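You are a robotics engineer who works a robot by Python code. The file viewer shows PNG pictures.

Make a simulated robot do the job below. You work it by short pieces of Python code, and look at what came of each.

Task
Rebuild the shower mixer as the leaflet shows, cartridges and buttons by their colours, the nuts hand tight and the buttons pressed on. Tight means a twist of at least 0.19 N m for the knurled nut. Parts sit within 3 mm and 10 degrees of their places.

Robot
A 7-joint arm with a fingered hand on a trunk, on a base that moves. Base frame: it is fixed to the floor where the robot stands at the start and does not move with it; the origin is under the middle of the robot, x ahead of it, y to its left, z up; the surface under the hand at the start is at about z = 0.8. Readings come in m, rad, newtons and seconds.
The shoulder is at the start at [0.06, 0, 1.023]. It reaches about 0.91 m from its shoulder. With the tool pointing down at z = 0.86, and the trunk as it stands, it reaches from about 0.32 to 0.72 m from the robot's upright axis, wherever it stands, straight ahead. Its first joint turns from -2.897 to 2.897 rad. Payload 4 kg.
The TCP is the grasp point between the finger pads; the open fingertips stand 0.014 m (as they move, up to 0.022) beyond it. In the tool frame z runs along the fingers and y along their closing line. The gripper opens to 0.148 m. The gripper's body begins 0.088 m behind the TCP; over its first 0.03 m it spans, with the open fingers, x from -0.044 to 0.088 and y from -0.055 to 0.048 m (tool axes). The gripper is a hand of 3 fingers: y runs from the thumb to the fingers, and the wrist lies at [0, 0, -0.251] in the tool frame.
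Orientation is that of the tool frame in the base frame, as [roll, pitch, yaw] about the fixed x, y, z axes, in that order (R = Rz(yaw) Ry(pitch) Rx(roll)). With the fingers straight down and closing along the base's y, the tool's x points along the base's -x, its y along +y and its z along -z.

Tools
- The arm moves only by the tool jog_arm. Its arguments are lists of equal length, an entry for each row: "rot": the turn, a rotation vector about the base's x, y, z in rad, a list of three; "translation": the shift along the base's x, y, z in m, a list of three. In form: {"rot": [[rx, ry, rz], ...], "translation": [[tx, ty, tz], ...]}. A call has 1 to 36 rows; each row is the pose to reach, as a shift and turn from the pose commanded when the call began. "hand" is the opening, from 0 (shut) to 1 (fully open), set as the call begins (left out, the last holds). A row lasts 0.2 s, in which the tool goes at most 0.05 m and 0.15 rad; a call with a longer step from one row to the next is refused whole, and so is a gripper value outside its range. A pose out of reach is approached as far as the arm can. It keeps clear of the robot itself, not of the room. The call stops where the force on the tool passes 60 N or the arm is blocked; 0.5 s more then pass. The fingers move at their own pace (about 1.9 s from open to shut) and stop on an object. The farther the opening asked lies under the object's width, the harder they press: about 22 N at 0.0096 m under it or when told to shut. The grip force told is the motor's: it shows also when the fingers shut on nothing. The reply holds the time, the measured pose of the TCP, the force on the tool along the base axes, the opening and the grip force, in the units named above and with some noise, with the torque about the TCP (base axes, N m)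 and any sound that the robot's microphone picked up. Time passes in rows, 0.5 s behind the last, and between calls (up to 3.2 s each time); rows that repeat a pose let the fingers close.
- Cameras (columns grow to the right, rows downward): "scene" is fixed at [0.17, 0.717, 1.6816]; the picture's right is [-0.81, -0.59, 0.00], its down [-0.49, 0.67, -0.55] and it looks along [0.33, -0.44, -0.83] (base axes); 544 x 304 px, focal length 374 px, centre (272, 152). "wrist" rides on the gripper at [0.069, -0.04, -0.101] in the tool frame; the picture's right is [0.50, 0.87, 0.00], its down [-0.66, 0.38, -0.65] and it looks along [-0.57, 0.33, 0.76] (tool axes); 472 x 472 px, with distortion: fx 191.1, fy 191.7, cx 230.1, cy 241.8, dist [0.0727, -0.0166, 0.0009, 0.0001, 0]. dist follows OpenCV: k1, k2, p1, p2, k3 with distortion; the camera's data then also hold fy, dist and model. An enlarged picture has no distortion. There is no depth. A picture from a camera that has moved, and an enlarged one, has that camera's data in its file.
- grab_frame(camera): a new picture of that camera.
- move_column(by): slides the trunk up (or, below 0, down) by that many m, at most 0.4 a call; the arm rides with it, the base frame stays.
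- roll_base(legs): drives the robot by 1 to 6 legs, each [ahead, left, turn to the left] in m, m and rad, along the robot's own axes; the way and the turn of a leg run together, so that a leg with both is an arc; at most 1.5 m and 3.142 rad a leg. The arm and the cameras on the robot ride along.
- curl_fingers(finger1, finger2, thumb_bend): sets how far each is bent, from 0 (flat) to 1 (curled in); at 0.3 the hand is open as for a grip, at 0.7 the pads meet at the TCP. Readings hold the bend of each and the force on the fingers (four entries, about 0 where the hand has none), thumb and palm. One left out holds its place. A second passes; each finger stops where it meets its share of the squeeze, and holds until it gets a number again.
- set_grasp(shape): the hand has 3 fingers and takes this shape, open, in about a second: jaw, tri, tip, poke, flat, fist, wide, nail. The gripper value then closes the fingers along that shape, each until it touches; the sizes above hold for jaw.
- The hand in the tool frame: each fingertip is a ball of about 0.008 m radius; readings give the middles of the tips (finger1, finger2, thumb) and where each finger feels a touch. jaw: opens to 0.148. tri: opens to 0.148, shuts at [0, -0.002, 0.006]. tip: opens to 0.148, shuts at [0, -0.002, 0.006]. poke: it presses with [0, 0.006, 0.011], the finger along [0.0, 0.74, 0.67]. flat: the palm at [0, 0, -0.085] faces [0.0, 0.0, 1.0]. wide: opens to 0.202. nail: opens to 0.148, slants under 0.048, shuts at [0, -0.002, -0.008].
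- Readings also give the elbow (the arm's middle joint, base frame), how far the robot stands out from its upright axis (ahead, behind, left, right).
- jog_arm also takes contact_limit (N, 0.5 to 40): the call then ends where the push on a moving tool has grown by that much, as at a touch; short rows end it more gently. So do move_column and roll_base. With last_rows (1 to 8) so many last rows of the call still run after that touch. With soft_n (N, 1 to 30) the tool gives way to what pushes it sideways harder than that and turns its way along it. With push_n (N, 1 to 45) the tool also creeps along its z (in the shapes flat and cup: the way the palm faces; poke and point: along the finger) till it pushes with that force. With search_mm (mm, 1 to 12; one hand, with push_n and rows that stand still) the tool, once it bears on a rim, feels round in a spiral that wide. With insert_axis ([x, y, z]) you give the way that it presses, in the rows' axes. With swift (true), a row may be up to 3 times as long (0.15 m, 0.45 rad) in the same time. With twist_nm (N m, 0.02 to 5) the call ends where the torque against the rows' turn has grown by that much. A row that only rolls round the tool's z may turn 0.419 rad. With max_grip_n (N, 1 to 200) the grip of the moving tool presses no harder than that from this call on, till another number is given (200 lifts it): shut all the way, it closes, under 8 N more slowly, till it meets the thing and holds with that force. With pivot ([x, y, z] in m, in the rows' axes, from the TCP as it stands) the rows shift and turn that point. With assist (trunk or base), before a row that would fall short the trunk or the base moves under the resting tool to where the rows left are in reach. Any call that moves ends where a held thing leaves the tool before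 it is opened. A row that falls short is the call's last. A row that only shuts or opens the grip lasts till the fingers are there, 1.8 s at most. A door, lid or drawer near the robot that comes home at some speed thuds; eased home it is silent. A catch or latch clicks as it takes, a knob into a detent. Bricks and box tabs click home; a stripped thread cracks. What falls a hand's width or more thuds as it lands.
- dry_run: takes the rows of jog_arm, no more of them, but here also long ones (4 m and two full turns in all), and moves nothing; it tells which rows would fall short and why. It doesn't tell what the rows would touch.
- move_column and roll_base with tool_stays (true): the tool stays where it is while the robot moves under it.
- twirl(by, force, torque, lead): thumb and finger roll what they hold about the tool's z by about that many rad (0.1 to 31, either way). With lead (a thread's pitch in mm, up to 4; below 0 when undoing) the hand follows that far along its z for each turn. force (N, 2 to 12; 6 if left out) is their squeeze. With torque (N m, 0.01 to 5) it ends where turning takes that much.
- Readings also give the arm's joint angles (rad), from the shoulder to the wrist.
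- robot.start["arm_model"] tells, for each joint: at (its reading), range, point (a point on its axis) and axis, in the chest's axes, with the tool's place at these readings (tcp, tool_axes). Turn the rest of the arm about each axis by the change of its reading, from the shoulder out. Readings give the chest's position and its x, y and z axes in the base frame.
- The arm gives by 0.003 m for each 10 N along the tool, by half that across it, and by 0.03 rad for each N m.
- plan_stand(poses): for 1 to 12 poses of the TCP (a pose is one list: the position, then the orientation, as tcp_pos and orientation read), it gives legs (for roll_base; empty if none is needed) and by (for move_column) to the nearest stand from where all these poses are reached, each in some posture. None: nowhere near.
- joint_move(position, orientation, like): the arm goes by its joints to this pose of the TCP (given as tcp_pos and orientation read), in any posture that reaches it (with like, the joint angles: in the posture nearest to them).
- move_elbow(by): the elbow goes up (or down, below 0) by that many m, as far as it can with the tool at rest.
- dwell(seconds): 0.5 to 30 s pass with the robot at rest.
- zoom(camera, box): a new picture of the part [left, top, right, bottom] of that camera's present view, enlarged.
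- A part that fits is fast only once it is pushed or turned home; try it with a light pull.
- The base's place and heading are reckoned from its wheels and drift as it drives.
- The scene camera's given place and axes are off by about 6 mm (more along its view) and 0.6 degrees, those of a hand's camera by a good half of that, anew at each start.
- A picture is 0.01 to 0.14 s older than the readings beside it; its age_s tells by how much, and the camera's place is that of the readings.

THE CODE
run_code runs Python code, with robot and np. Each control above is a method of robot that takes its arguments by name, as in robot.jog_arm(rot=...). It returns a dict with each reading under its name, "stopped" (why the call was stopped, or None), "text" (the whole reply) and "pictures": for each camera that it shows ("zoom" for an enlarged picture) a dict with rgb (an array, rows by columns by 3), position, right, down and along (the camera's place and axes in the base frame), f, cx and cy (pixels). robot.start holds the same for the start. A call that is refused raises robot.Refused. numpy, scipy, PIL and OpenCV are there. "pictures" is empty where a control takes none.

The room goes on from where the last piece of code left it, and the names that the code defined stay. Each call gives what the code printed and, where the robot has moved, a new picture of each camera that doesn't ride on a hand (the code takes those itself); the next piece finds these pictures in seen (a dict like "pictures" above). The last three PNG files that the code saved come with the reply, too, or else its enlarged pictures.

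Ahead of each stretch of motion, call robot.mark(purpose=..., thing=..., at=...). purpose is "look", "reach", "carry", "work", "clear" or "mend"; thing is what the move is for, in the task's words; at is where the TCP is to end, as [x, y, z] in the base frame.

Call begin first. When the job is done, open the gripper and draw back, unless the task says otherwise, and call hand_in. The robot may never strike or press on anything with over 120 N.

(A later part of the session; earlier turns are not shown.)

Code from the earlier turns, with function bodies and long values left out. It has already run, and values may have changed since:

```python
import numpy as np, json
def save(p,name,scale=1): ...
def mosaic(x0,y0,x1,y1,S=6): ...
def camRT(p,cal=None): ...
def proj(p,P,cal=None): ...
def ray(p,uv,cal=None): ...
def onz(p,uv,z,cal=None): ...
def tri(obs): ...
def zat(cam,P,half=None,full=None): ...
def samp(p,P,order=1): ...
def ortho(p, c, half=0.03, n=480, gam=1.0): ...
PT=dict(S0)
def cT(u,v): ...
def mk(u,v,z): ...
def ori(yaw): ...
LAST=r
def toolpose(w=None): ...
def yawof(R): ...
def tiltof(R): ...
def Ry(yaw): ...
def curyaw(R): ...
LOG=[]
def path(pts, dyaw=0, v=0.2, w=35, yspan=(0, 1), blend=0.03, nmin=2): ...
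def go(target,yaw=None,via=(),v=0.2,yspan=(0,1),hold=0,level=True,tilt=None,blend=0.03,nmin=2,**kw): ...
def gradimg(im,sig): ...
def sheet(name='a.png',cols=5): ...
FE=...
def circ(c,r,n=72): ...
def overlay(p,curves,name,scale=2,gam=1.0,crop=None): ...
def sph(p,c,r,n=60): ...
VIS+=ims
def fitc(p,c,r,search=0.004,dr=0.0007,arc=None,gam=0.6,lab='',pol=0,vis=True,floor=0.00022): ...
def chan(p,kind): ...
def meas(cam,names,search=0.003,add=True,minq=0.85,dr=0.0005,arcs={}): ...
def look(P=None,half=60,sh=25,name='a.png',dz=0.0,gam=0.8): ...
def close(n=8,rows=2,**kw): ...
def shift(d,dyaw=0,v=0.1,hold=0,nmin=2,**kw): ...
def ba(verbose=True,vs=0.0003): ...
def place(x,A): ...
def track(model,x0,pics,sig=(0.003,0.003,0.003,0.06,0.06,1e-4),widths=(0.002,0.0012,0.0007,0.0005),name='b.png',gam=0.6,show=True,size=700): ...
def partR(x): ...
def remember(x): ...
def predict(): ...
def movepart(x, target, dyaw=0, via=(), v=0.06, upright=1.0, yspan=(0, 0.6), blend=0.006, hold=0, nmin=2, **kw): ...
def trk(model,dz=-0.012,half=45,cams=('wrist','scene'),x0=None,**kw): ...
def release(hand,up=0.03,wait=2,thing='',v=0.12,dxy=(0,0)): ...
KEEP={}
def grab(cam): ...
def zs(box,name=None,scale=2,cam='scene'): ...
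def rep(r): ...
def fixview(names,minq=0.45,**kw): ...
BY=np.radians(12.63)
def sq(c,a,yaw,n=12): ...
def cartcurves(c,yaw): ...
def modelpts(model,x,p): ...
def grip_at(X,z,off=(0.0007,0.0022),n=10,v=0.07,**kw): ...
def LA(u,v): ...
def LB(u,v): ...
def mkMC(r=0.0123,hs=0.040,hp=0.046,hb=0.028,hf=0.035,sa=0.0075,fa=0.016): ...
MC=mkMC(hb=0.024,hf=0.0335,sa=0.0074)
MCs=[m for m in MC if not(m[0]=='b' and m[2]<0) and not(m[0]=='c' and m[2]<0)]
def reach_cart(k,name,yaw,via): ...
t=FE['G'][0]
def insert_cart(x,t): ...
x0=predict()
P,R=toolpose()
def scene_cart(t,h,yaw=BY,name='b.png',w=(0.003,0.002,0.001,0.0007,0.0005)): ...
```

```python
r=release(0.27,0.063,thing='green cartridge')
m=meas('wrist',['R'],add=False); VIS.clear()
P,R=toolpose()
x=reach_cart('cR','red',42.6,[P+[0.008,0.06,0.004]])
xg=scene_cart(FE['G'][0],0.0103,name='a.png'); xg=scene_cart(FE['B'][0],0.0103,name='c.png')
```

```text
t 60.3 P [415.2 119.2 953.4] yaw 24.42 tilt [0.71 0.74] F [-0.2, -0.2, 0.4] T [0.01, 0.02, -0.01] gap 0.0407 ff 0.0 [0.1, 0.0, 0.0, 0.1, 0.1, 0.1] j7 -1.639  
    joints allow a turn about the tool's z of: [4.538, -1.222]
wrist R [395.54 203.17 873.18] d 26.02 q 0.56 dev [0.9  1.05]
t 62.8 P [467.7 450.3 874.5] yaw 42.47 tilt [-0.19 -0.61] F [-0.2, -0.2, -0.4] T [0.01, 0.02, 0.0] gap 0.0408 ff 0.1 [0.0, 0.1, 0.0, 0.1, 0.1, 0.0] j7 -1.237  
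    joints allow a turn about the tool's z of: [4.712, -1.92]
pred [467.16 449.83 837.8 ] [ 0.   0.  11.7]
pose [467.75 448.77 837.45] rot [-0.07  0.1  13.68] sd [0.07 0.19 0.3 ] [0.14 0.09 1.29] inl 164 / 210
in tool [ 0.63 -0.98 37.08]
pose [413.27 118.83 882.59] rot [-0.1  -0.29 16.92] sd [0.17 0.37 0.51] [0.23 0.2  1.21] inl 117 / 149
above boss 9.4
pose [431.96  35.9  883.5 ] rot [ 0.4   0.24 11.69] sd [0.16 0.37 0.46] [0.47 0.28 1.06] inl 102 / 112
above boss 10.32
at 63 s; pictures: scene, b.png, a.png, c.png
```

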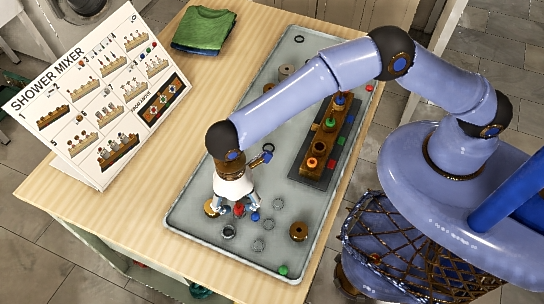

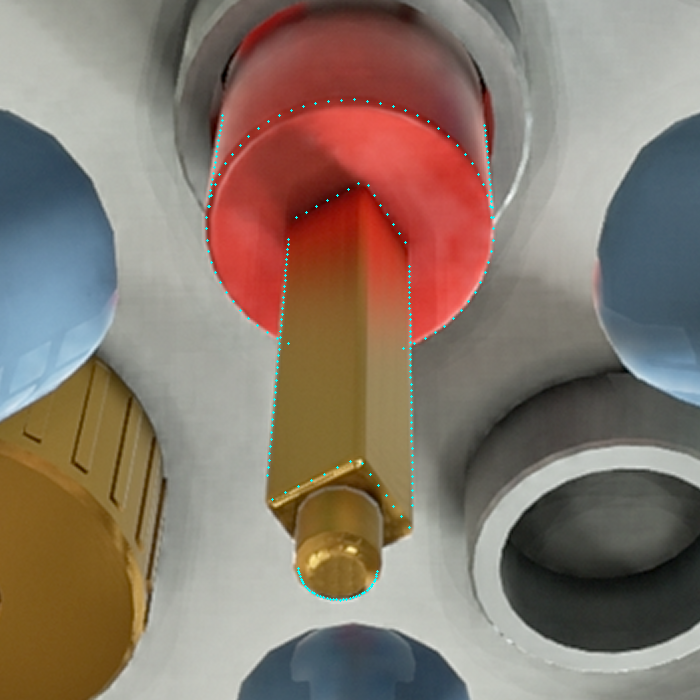

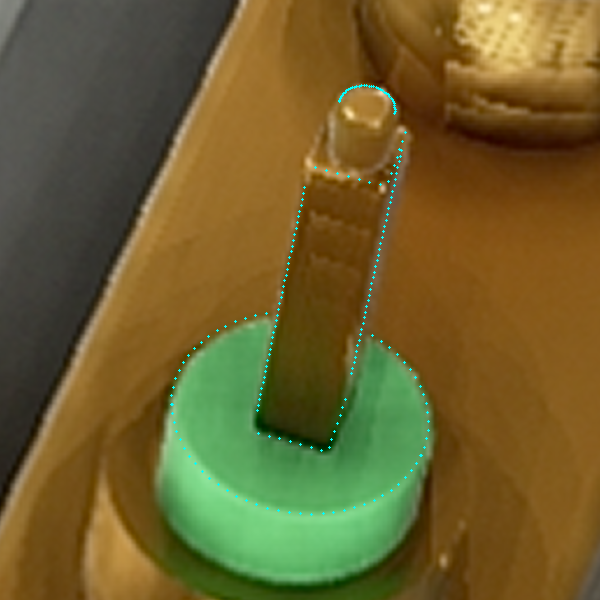

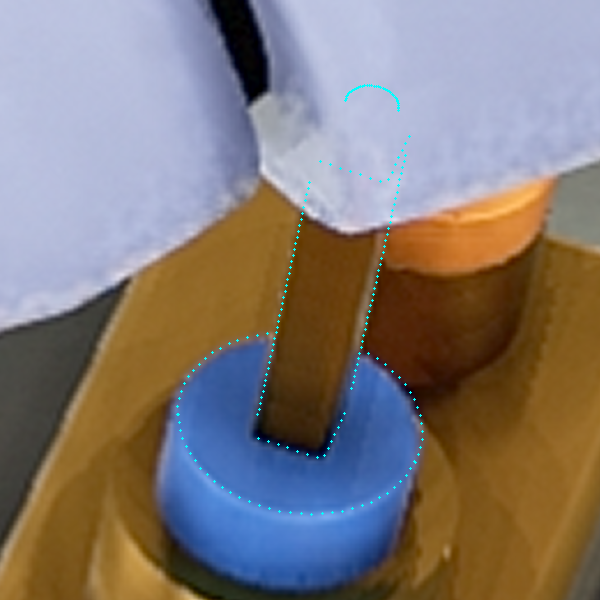

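```python
xb=x.copy()
grip_at(x,0.8420,off=(0.0003,0.0012))
x=trk(MCs,dz=0.015,half=70,x0=xb,cams=('wrist',),sig=(0.002,0.002,0.0004,0.02,0.02,0.03),widths=(0.003,0.002,0.0012,0.0007,0.0005),show=False)
t=FE['R'][0]; robot.mark(purpose='carry',thing='red cartridge',at=[t[0],t[1],0.89])
r=movepart(x,t+[0,0,0.042],dyaw=12.63-np.degrees(x[5]),via=[x[:3]+[0,0,0.095],t+[0.025,0.05,0.065]],v=0.2,blend=0.03,yspan=(0.2,0.9),hold=1,upright=0.5)
fixview(['R'],minq=0.38); sheet('c.png')
x=trk(MC,dz=0.006,half=60,sig=(0.002,0.002,0.002,0.03,0.03,0.06),widths=(0.002,0.0012,0.0008,0.0005),size=800)
```

```text
t 63.8 P [468.4 446.5 842.2] yaw 42.63 tilt [-0.09  0.03] F [-0.2, -0.1, -0.5] T [-0.03, 0.01, 0.01] gap 0.0408 ff 0.1 [0.0, 0.0, 0.0, 0.1, 0.0, 0.1] j7 -1.229  
    joints allow a turn about the tool's z of: [4.887, -2.094]
t 65.2 P [469.5 446.2 842.7] yaw 42.55 tilt [-0.    0.04] F [0.7, -0.5, 0.9] T [0.04, -0.03, 0.02] gap 0.0215 ff 6.7 [5.9, 6.8, 0.1, 0.0, 6.1, 0.0] j7 -1.229  
    mean force: [0.08, -0.02, 0.35]
    touch: [[0.0107, 0.0074, 0.0055], [-0.0106, 0.0079, 0.0058], [0.0002, -0.0119, 0.0053]]
    joints allow a turn about the tool's z of: [4.887, -2.094]
[[0.0159, 0.0097, 0.0049], [-0.0161, 0.0085, 0.0057], [-0.0003, -0.017, 0.0058]]
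pred [467.75 448.77 837.45] [-0.07  0.1  13.68]
pose [469.01 447.78 837.23] rot [-0.13  0.63 14.32] sd [0.07 0.16 0.21] [0.21 0.12 1.18] inl 140 / 174
in tool [-0.7   1.48  5.42]
t 67.4 P [395.  201.7 918.6] yaw 40.98 tilt [0.67 0.57] F [-0.4, -0.8, -1.4] T [-0.01, -0.03, -0.01] gap 0.0218 ff 9.9 [7.7, 8.8, 0.0, 0.1, 8.5, 0.0] j7 -1.602  
    touch: [[0.0102, 0.0071, 0.0051], [-0.0112, 0.0069, 0.0047], [-0.0004, -0.0111, 0.0053]]
    joints allow a turn about the tool's z of: [4.712, -1.396]
wrist R [395.48 202.74 873.18] d 26.04 q 0.52 dev [0.84 0.62]
VOFF [-0.84 -0.62 -0.  ]
pred [393.75 202.76 913.16] [ 0.41 -0.04 12.75]
pose [393.4  202.71 913.71] rot [-0.74 -0.32 10.53] sd [0.04 0.05 0.06] [0.09 0.08 0.75] inl 244 / 362
in tool [-0.41  1.69  4.87]
at 67 s; pictures: scene, c.png, b.png
```

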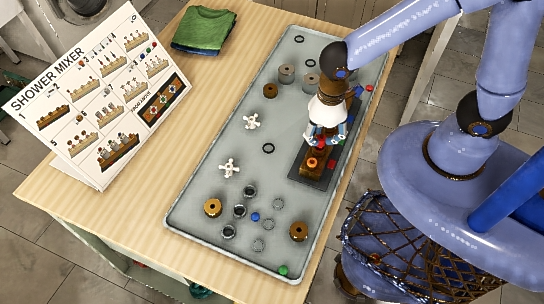

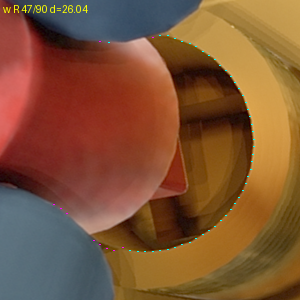

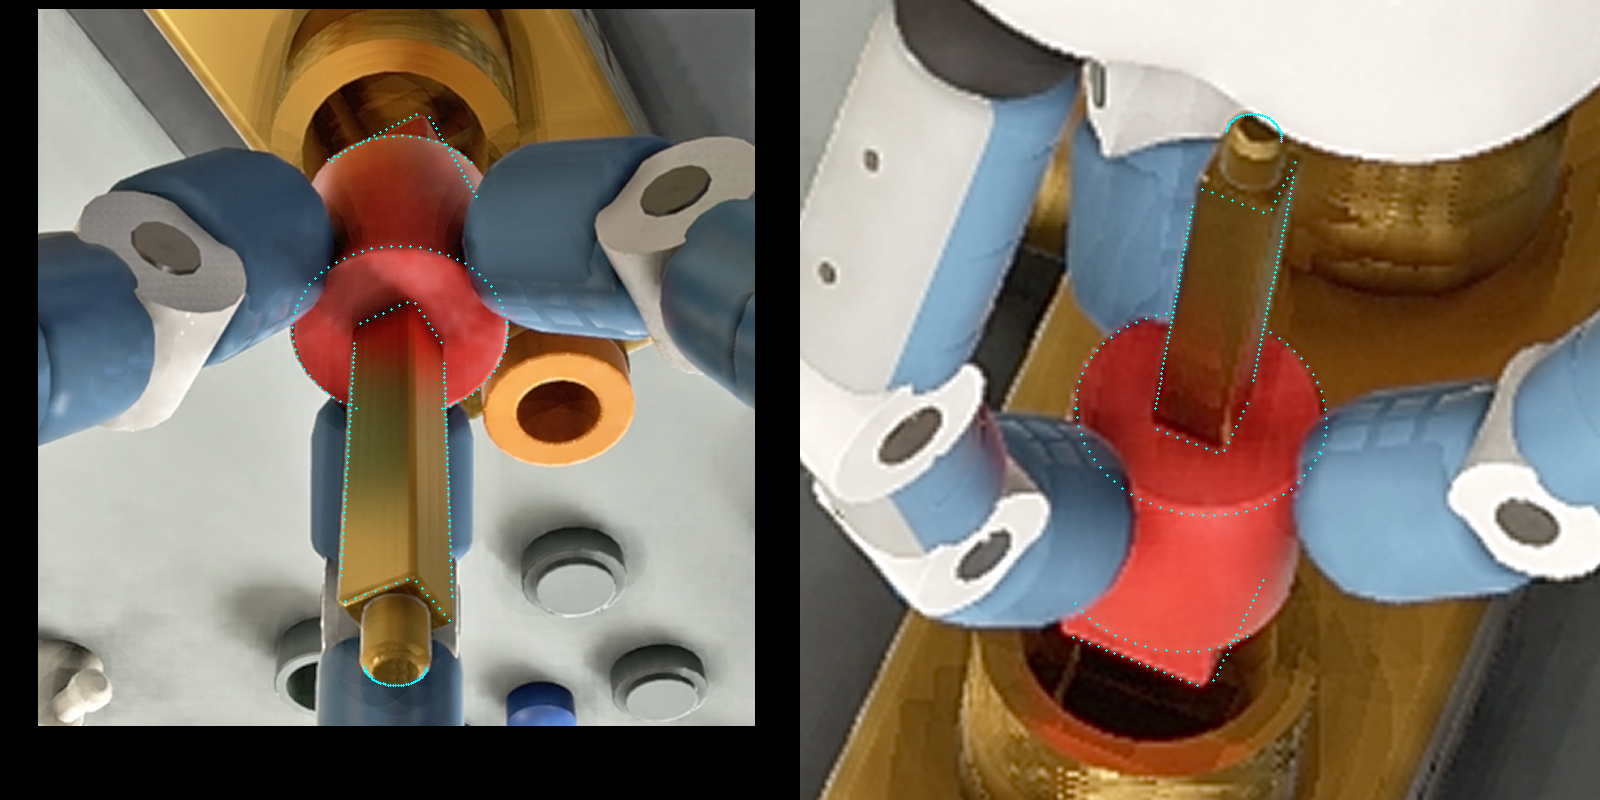

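```python
xb=x.copy(); xb[:2]=place(x,np.array([[0,0,-0.026]]))[0,:2]+[0.0006,0.0006]; print(xb[:3]-t)
r=movepart(xb,t+[0,0,0.008],dyaw=12.63-np.degrees(x[5]),via=[t+[0,0,0.036]],v=0.025,contact_limit=3.5,blend=0.001,upright=0,yspan=(0,0.15))
x=scene_cart(t,predict()[2]-t[2])
```

```text
[-0.0004995   0.00085919  0.04052779]
t 69.6 P [396.  199.8 891.5] yaw 42.86 tilt [0.41 0.27] F [0.8, -0.4, 0.4] T [0.01, -0.01, 0.0] gap 0.0219 ff 9.9 [8.2, 11.3, 0.1, 0.1, 7.8, 0.1] j7 -1.597 STOP: stopped in row 7: the force on the tool changed by as much as was asked; the commanded pose now lies on the row's line, as far along as the tool got
    touch: [[0.0098, 0.0071, 0.0056], [-0.0116, 0.0069, 0.006], [0.0002, -0.0114, 0.0049]]
    joints allow a turn about the tool's z of: [4.887, -2.269]
    stopped in row 7: the force on the tool changed by as much as was asked; the commanded pose now lies on the row's line, as far along as the tool got
pose [394.47 202.04 885.65] rot [ 0.68 -0.73 18.48] sd [0.17 0.36 0.59] [0.35 0.26 0.95] inl 96 / 114
above boss 12.47
at 70 s; pictures: scene, b.png
```

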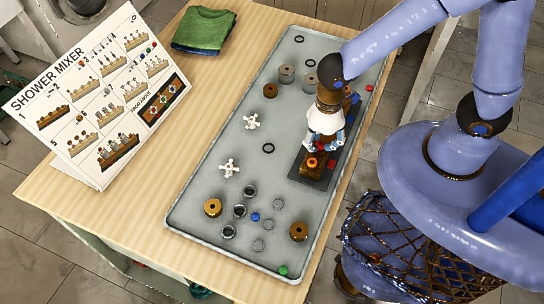

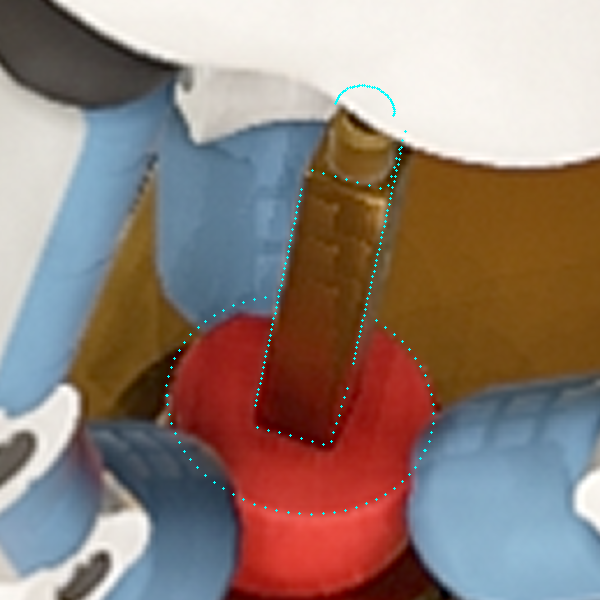

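```python
r=release(0.3,0.066,thing='red cartridge')
x=scene_cart(t,0.0103,name='c.png')
k3=KEEP['ring3']; c=np.array([0.5262,0.2478,0.8085])
ps=zat('scene',c,18)
def ringcurves(c,ro=0.0175,ri=0.013,h=0.005): return [circ(c,ro),circ(c,ri),circ(c-[0,0,h],ro),circ(c-[0,0,h],ri)]
overlay(k3,ringcurves(c),'a.png',2,0.4); overlay(ps,ringcurves(c),'b.png',2,0.4)
```

```text
t 72.0 P [394.  199.7 957.3] yaw 42.88 tilt [0.5  0.41] F [0.2, 0.2, -0.1] T [-0.02, -0.02, -0.04] gap 0.0455 ff 0.0 [0.1, 0.1, 0.0, 0.0, 0.0, 0.0] j7 -1.679  
    joints allow a turn about the tool's z of: [4.712, -1.222]
pose [395.28 202.36 882.77] rot [ 0.12  0.23 15.42] sd [0.18 0.36 0.58] [0.24 0.19 1.27] inl 107 / 145
above boss 9.58
at 72 s; pictures: scene, c.png, a.png, b.png
```

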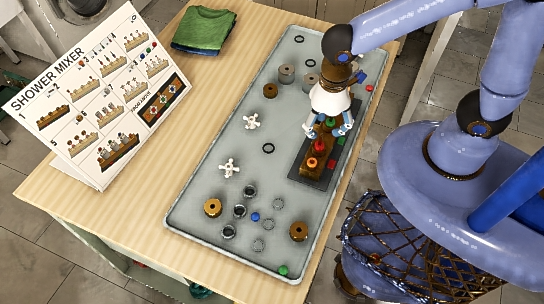

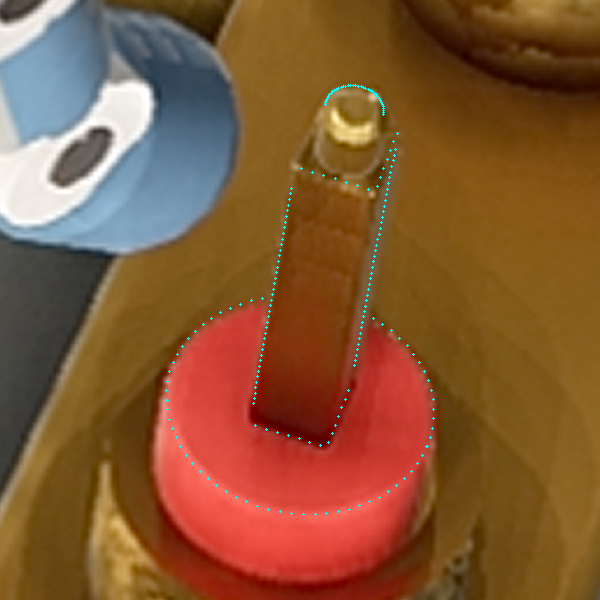

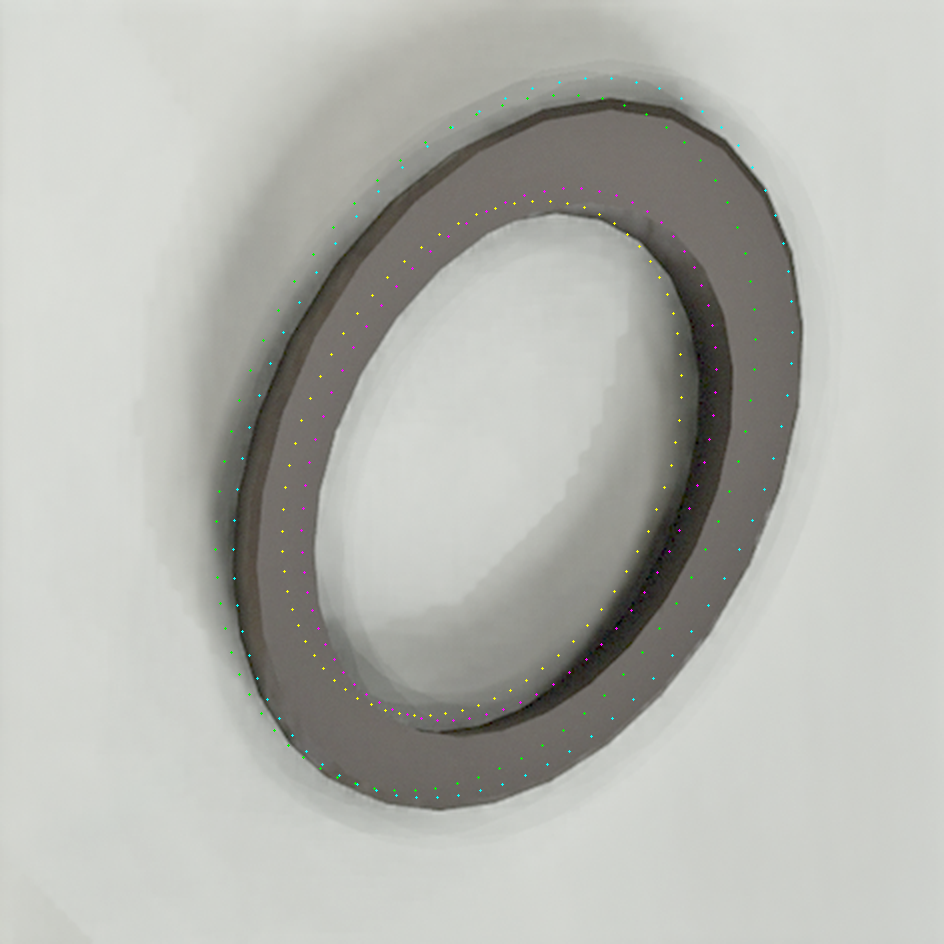

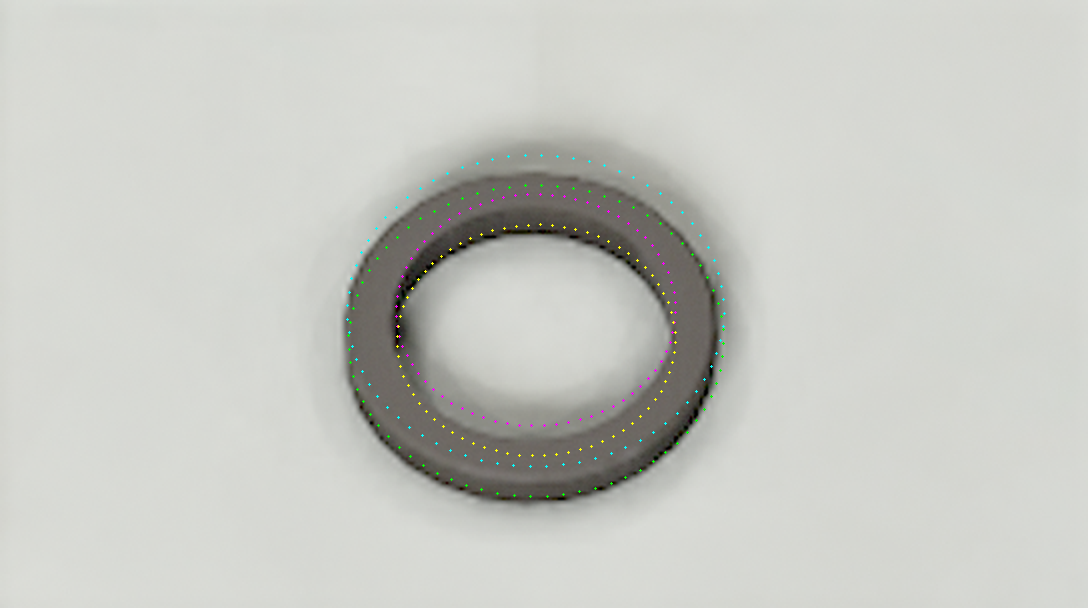

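```python
MR=[('c',0.0172,-0.0003,(-80,80)),('c',0.0129,0,(110,250)),('c',0.0129,-0.004,(-70,70)),('c',0.0173,-0.0036,(110,250))]
xr=track(MR,np.r_[0.526,0.249,0.8073,0,0,0],[k3,ps],sig=(0.002,0.002,0.002,0.002,0.002,1e-4),name='a.png',gam=0.8)
RP={'ring3':xr[:3].copy()}
for k,(u,v) in {'ring2':(903,285),'ring1':(836,141)}.items():
    c=onz(PT,(u,v),xr[2]-0.001); c[2]=xr[2]
    x=track(MR,np.r_[c,0,0,0],[PT],sig=(0.003,0.003,0.0001,0.002,0.002,1e-4),name='b.png',gam=0.8,show=False); RP[k]=x[:3].copy()
c=RP['ring3']; robot.mark(purpose='reach',thing='rubber ring',at=[c[0],c[1],0.82])
r=rep(robot.set_grasp(shape='nail')); print(r['fingertips'])
P,R=toolpose()
r=go([c[0],c[1],0.85],yaw=22,via=[[0.47,0.23,0.95]],hand=0.046/0.148,hold=3,blend=0.05); print(r['fingertips'],r['bend'])
_=look(P=c+[0,0,0.015],half=70,sh=40,name='c.png')
```

```text
pose [525.49 248.96 808.37] rot [ 0.01  0.03 -0.  ] sd [0.03 0.04 0.08] [0.11 0.11 0.01] inl 99 / 163
pose [ 616.96 -105.8   808.37] rot [-0.   -0.01 -0.  ] sd [0.11 0.14 0.1 ] [0.11 0.11 0.01] inl 104 / 106
pose [ 713.32 -182.52  808.37] rot [-0.01 -0.    0.  ] sd [0.13 0.15 0.1 ] [0.11 0.11 0.01] inl 108 / 108
t 72.9 P [394.2 198.9 957.4] yaw 42.9 tilt [0.34 0.34] F [0.0, 0.5, 0.0] T [0.0, 0.0, -0.01] gap 0.1432 ff 0.0 [0.0, 0.1, 0.0, 0.0, 0.0, 0.0] j7 -1.679  
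[[0.0703, 0.0406, 0.0064], [-0.0705, 0.0404, 0.007], [0.0001, -0.0812, 0.007]]
t 75.0 P [524.4 250.2 849. ] yaw 22.09 tilt [ 0.04 -0.08] F [0.0, -0.3, 0.0] T [0.04, -0.06, -0.02] gap 0.0481 ff 3.4 [0.0, 0.1, 0.0, 0.0, 0.0, 0.0] j7 -1.236  
    mean force: [0.34, 0.07, -0.25]
    joints allow a turn about the tool's z of: [5.236, -2.269]
[[0.0235, 0.0138, -0.0084], [-0.0238, 0.0137, -0.0087], [-0.0002, -0.0318, -0.002]] [0.64, 0.64, 0.51]
at 75 s; pictures: scene, a.png, c.png
```

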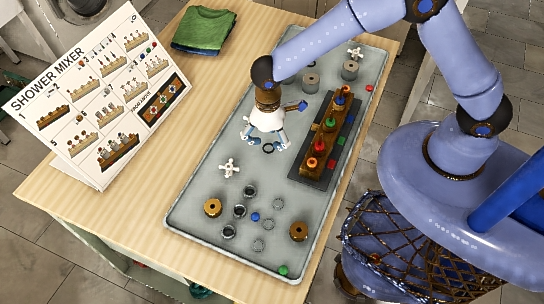

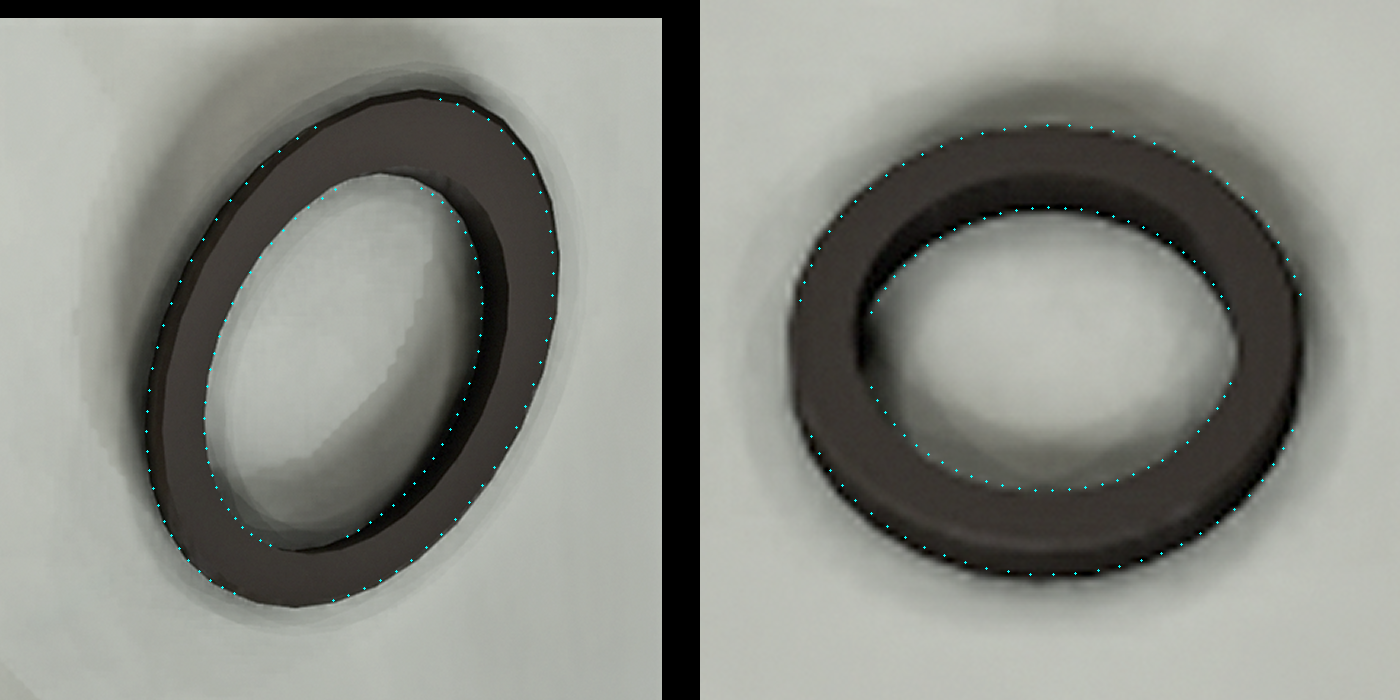

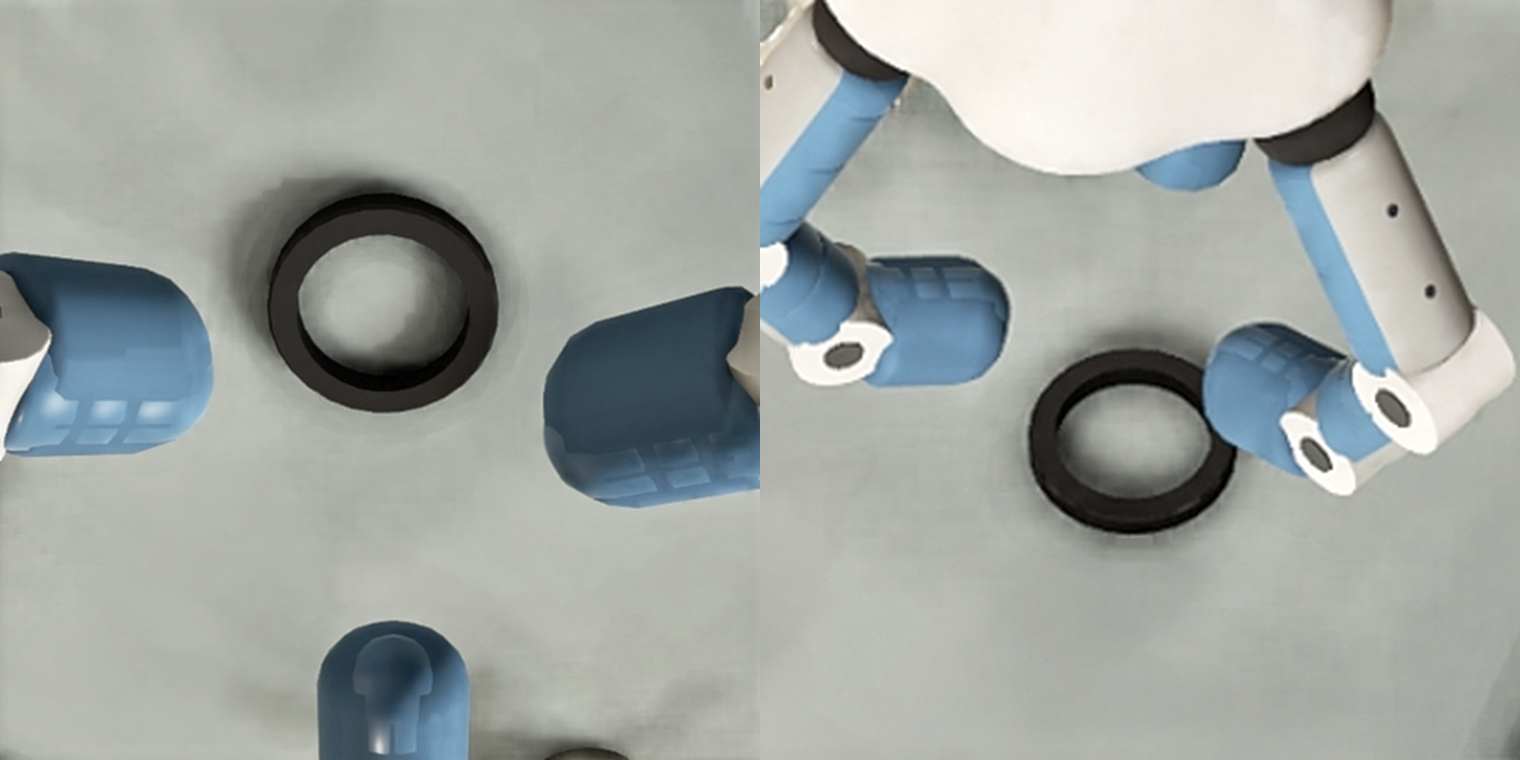

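```python
x=trk(MR,dz=0,half=40,x0=np.r_[c,0,0,0],cams=('wrist',),sig=(0.003,0.003,0.0005,0.002,0.002,1e-4),show=False,gam=0.8)
P,R=toolpose(); tg=x[:3]-R@np.array([0,0.0008,0]); tg[2]=x[2]+0.012
r=go(tg,via=[[tg[0],tg[1],tg[2]+0.015]],v=0.07,blend=0.005); print(r['fingertips'],r['bend'])
x=trk(MR,dz=0,half=50,x0=x,cams=('wrist',),sig=(0.003,0.003,0.0005,0.002,0.002,1e-4),gam=0.8)
_=look(P=c+[0,0,0.005],half=70,sh=40,name='c.png')
```

```text
pred [525.49 248.96 808.37] [0. 0. 0.]
pose [524.75 248.01 808.78] rot [-0.    0.01 -0.  ] sd [0.09 0.1  0.25] [0.11 0.11 0.01] inl 96 / 110
in tool [ 0.53 -2.08 40.27]
t 76.1 P [525.5 247.9 820.1] yaw 21.95 tilt [-0.   -0.07] F [0.1, 0.5, 0.1] T [0.03, 0.0, 0.0] gap 0.0473 ff 0.1 [0.1, 0.0, 0.0, 0.1, 0.1, 0.0] j7 -1.227  
    joints allow a turn about the tool's z of: [5.236, -2.269]
[[0.0265, 0.0159, -0.0079], [-0.0254, 0.0146, -0.0086], [0.0, -0.031, -0.0074]] [0.61, 0.62, 0.5]
pred [524.75 248.01 808.78] [-0.    0.01 -0.  ]
pose [525.13 248.04 808.34] rot [-0.03  0.03  0.  ] sd [0.1  0.12 0.22] [0.11 0.11 0.01] inl 85 / 116
in tool [ 0.3   0.3  11.78]
at 76 s; pictures: scene, b.png, c.png
```

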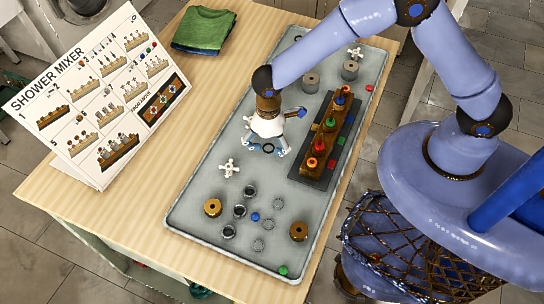

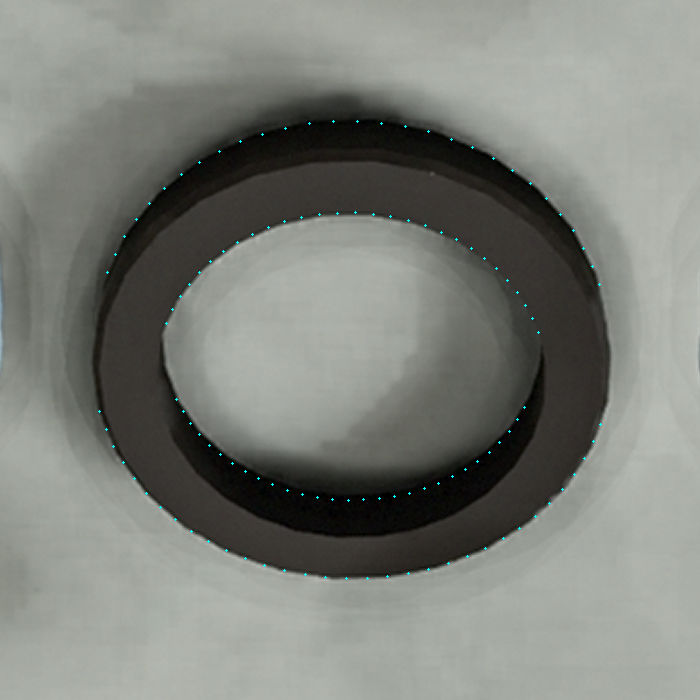

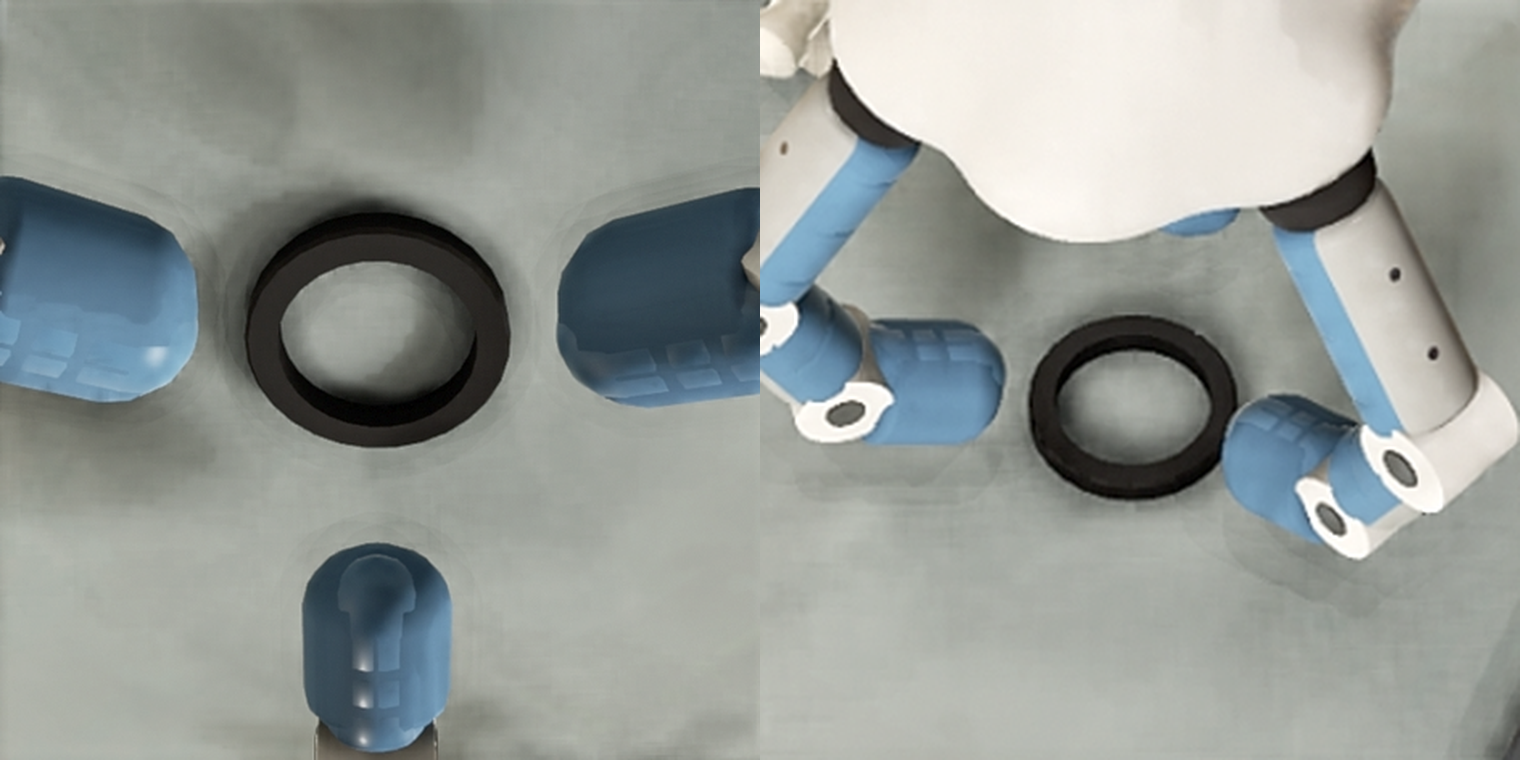

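```python
r=shift([0,0,-0.018],v=0.02,contact_limit=2.5); print(r['fingertips'])
if r['stopped']:
    r=close(5,rows=3,push_n=3); print(r['fingertips'])
_=look(P=c+[0,0,0.005],half=60,sh=35,name='c.png',gam=0.6)
```

```text
t 77.8 P [527.  247.2 805.1] yaw 21.94 tilt [0.09 0.02] F [-0.6, -0.3, 2.2] T [0.02, -0.03, -0.04] gap 0.0476 ff 0.1 [0.7, 1.1, 0.1, 0.1, 0.0, 0.1] j7 -1.22 STOP: stopped in row 5: the force on the tool changed by as much as was asked; the commanded pose now lies on the row's line, as far along as the tool got
    touch: [[0.024, 0.0133, -0.0003], [-0.0225, 0.0126, -0.0004], -]
    joints allow a turn about the tool's z of: [5.236, -2.269]
    stopped in row 5: the force on the tool changed by as much as was asked; the commanded pose now lies on the row's line, as far along as the tool got
[[0.0265, 0.0159, -0.0079], [-0.0254, 0.0146, -0.0086], [0.0, -0.031, -0.0074]]
t 79.3 P [527.8 246.6 803.7] yaw 22.03 tilt [ 0.15 -0.12] F [-0.1, 0.0, 3.2] T [0.01, 0.02, 0.0] gap 0.0301 ff 4.8 [3.6, 3.3, 0.0, 0.0, 2.3, 0.0] j7 -1.218  
    mean force: [-0.48, 0.39, 1.49]
    touch: [[0.014, 0.0086, -0.0053], [-0.0143, 0.0087, -0.0051], [0.0002, -0.0171, -0.0063]]
    joints allow a turn about the tool's z of: [5.236, -2.269]
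[[0.0191, 0.0097, -0.0082], [-0.0189, 0.0107, -0.009], [-0.0004, -0.023, -0.0095]]
at 79 s; pictures: scene, c.png
```

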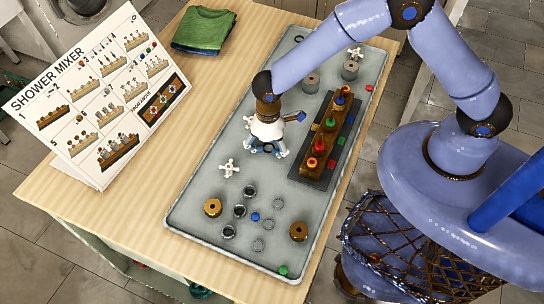

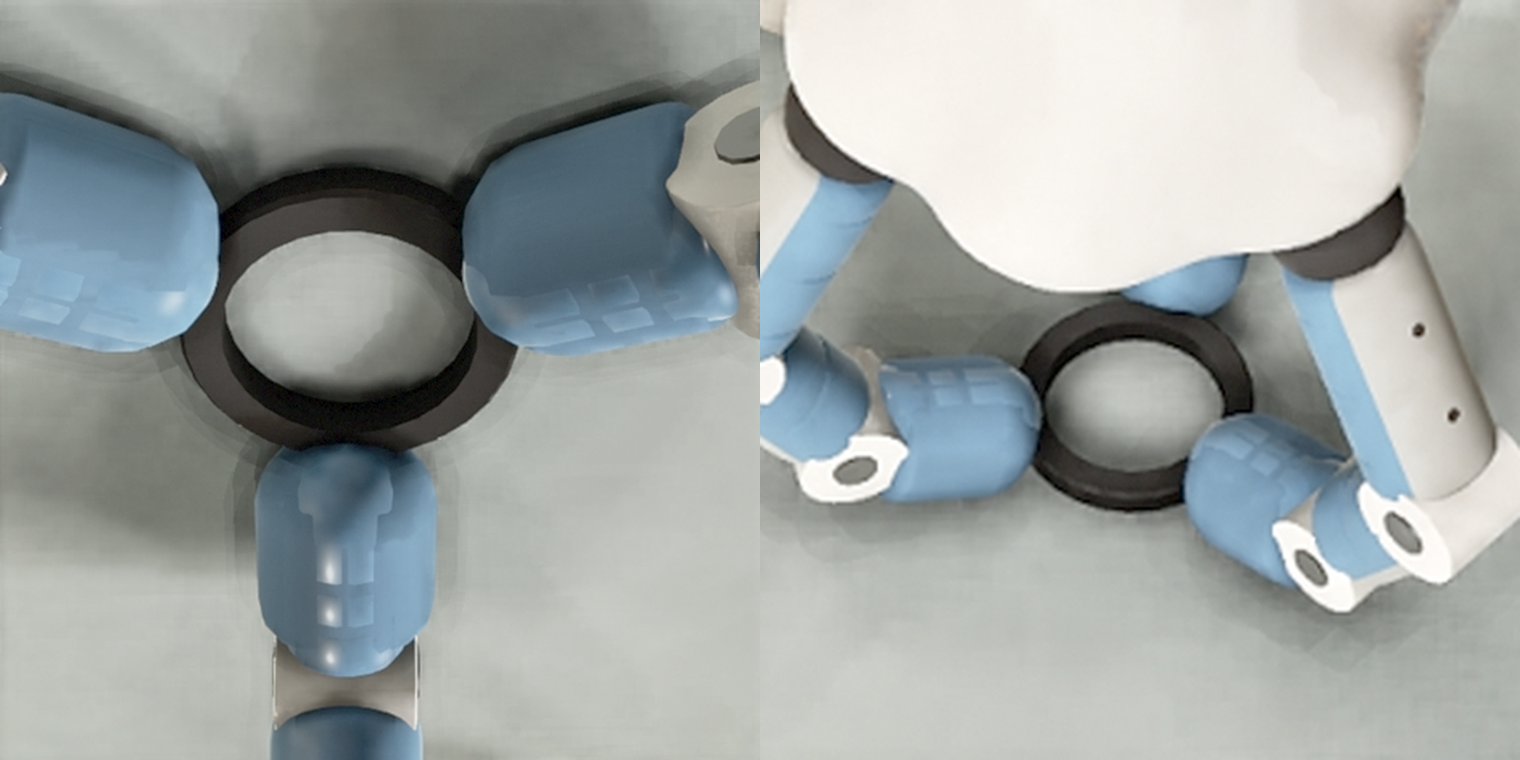

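```python
t=FE['R'][0]; robot.mark(purpose='carry',thing='rubber ring',at=[t[0],t[1],0.874])
r=rep(robot.jog_arm(rot=[[0,0,0]]*4,translation=[[0,0,0.006],[0,0,0.014],[0,0,0.022],[0,0,0.03]])); print(r['fingertips'])
_=look(half=60,sh=35,name='c.png',gam=0.6)
```

```text
t 80.5 P [527.2 247.3 833.3] yaw 22.01 tilt [ 0.08 -0.01] F [-0.2, -1.1, 0.6] T [0.03, 0.01, 0.01] gap 0.03 ff 5.2 [2.9, 2.9, 0.0, 0.0, 1.7, 0.0] j7 -1.234  
    touch: [[0.0146, 0.0095, -0.0039], [-0.0145, 0.0087, -0.0047], [-0.0003, -0.0178, -0.0051]]
    joints allow a turn about the tool's z of: [5.236, -2.269]
[[0.0191, 0.0097, -0.0082], [-0.0191, 0.0097, -0.0087], [-0.0006, -0.0231, -0.0093]]
at 81 s; pictures: scene, c.png
```

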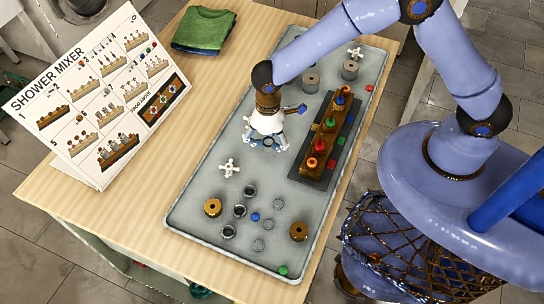

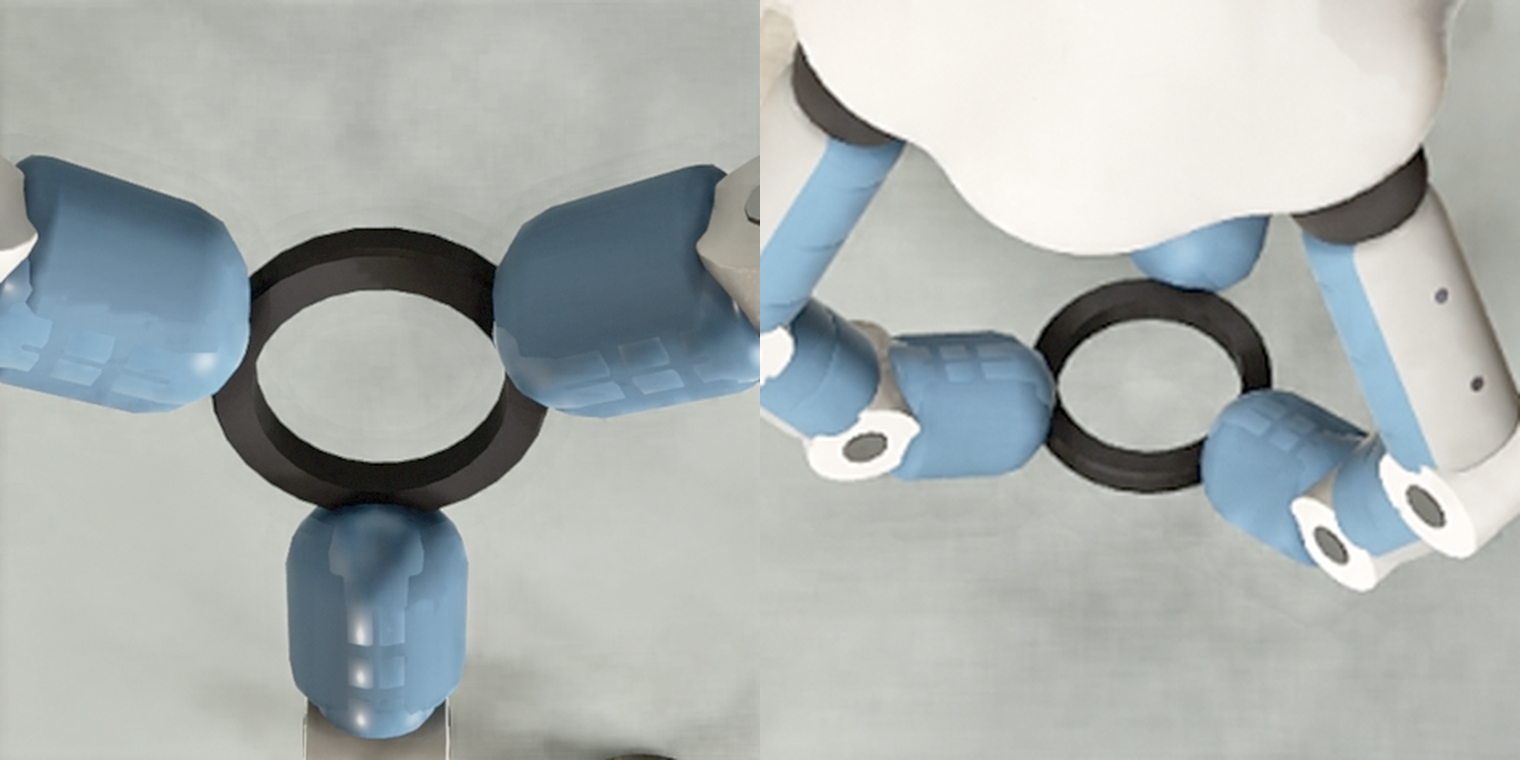

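```python
MRh=[('c',0.0172,-0.0003,(-80,-25)),('c',0.0172,-0.0003,(25,80)),('c',0.0129,0,(130,230)),('c',0.0129,-0.004,(-70,70)),('c',0.0173,-0.0036,(140,220))]
P,R=toolpose(); x=trk(MRh,dz=0,half=50,x0=np.r_[P+[0,0,0.003],0,0,0],cams=('wrist',),sig=(0.002,0.002,0.002,0.04,0.04,1e-4),gam=0.8,name='a.png')
STEM={'R':np.array([0.3948,0.2022,0.8832]),'G':np.array([0.4133,0.1188,0.8832]),'B':np.array([0.4320,0.0359,0.8832])}
t=STEM['R']
r=movepart(x,t+[0,0,0.010],dyaw=20.6,via=[[x[0]-0.03,x[1]-0.01,0.945],np.r_[t[:2],0.95]],v=0.15,blend=0.015,yspan=(0.0,0.7),hold=1,upright=0.7)
_=look(half=60,sh=35,name='c.png',gam=0.6)
```

```text
pred [527.19 247.34 836.26] [0. 0. 0.]
pose [526.1  246.46 838.06] rot [-1.16  0.87 -0.  ] sd [0.21 0.25 0.43] [0.44 0.44 0.01] inl 83 / 91
in tool [ 1.33 -0.41 -4.81]
t 82.8 P [394.  202.  888.9] yaw 42.45 tilt [0.31 1.07] F [-0.1, 0.8, 0.8] T [-0.01, -0.01, 0.01] gap 0.0298 ff 5.2 [2.9, 3.0, 0.0, 0.0, 1.9, 0.1] j7 -1.585  
    touch: [[0.0137, 0.0096, -0.0026], [-0.0127, 0.0109, -0.0032], [-0.0005, -0.0181, -0.0024]]
    joints allow a turn about the tool's z of: [4.887, -2.269]
at 83 s; pictures: scene, a.png, c.png
```

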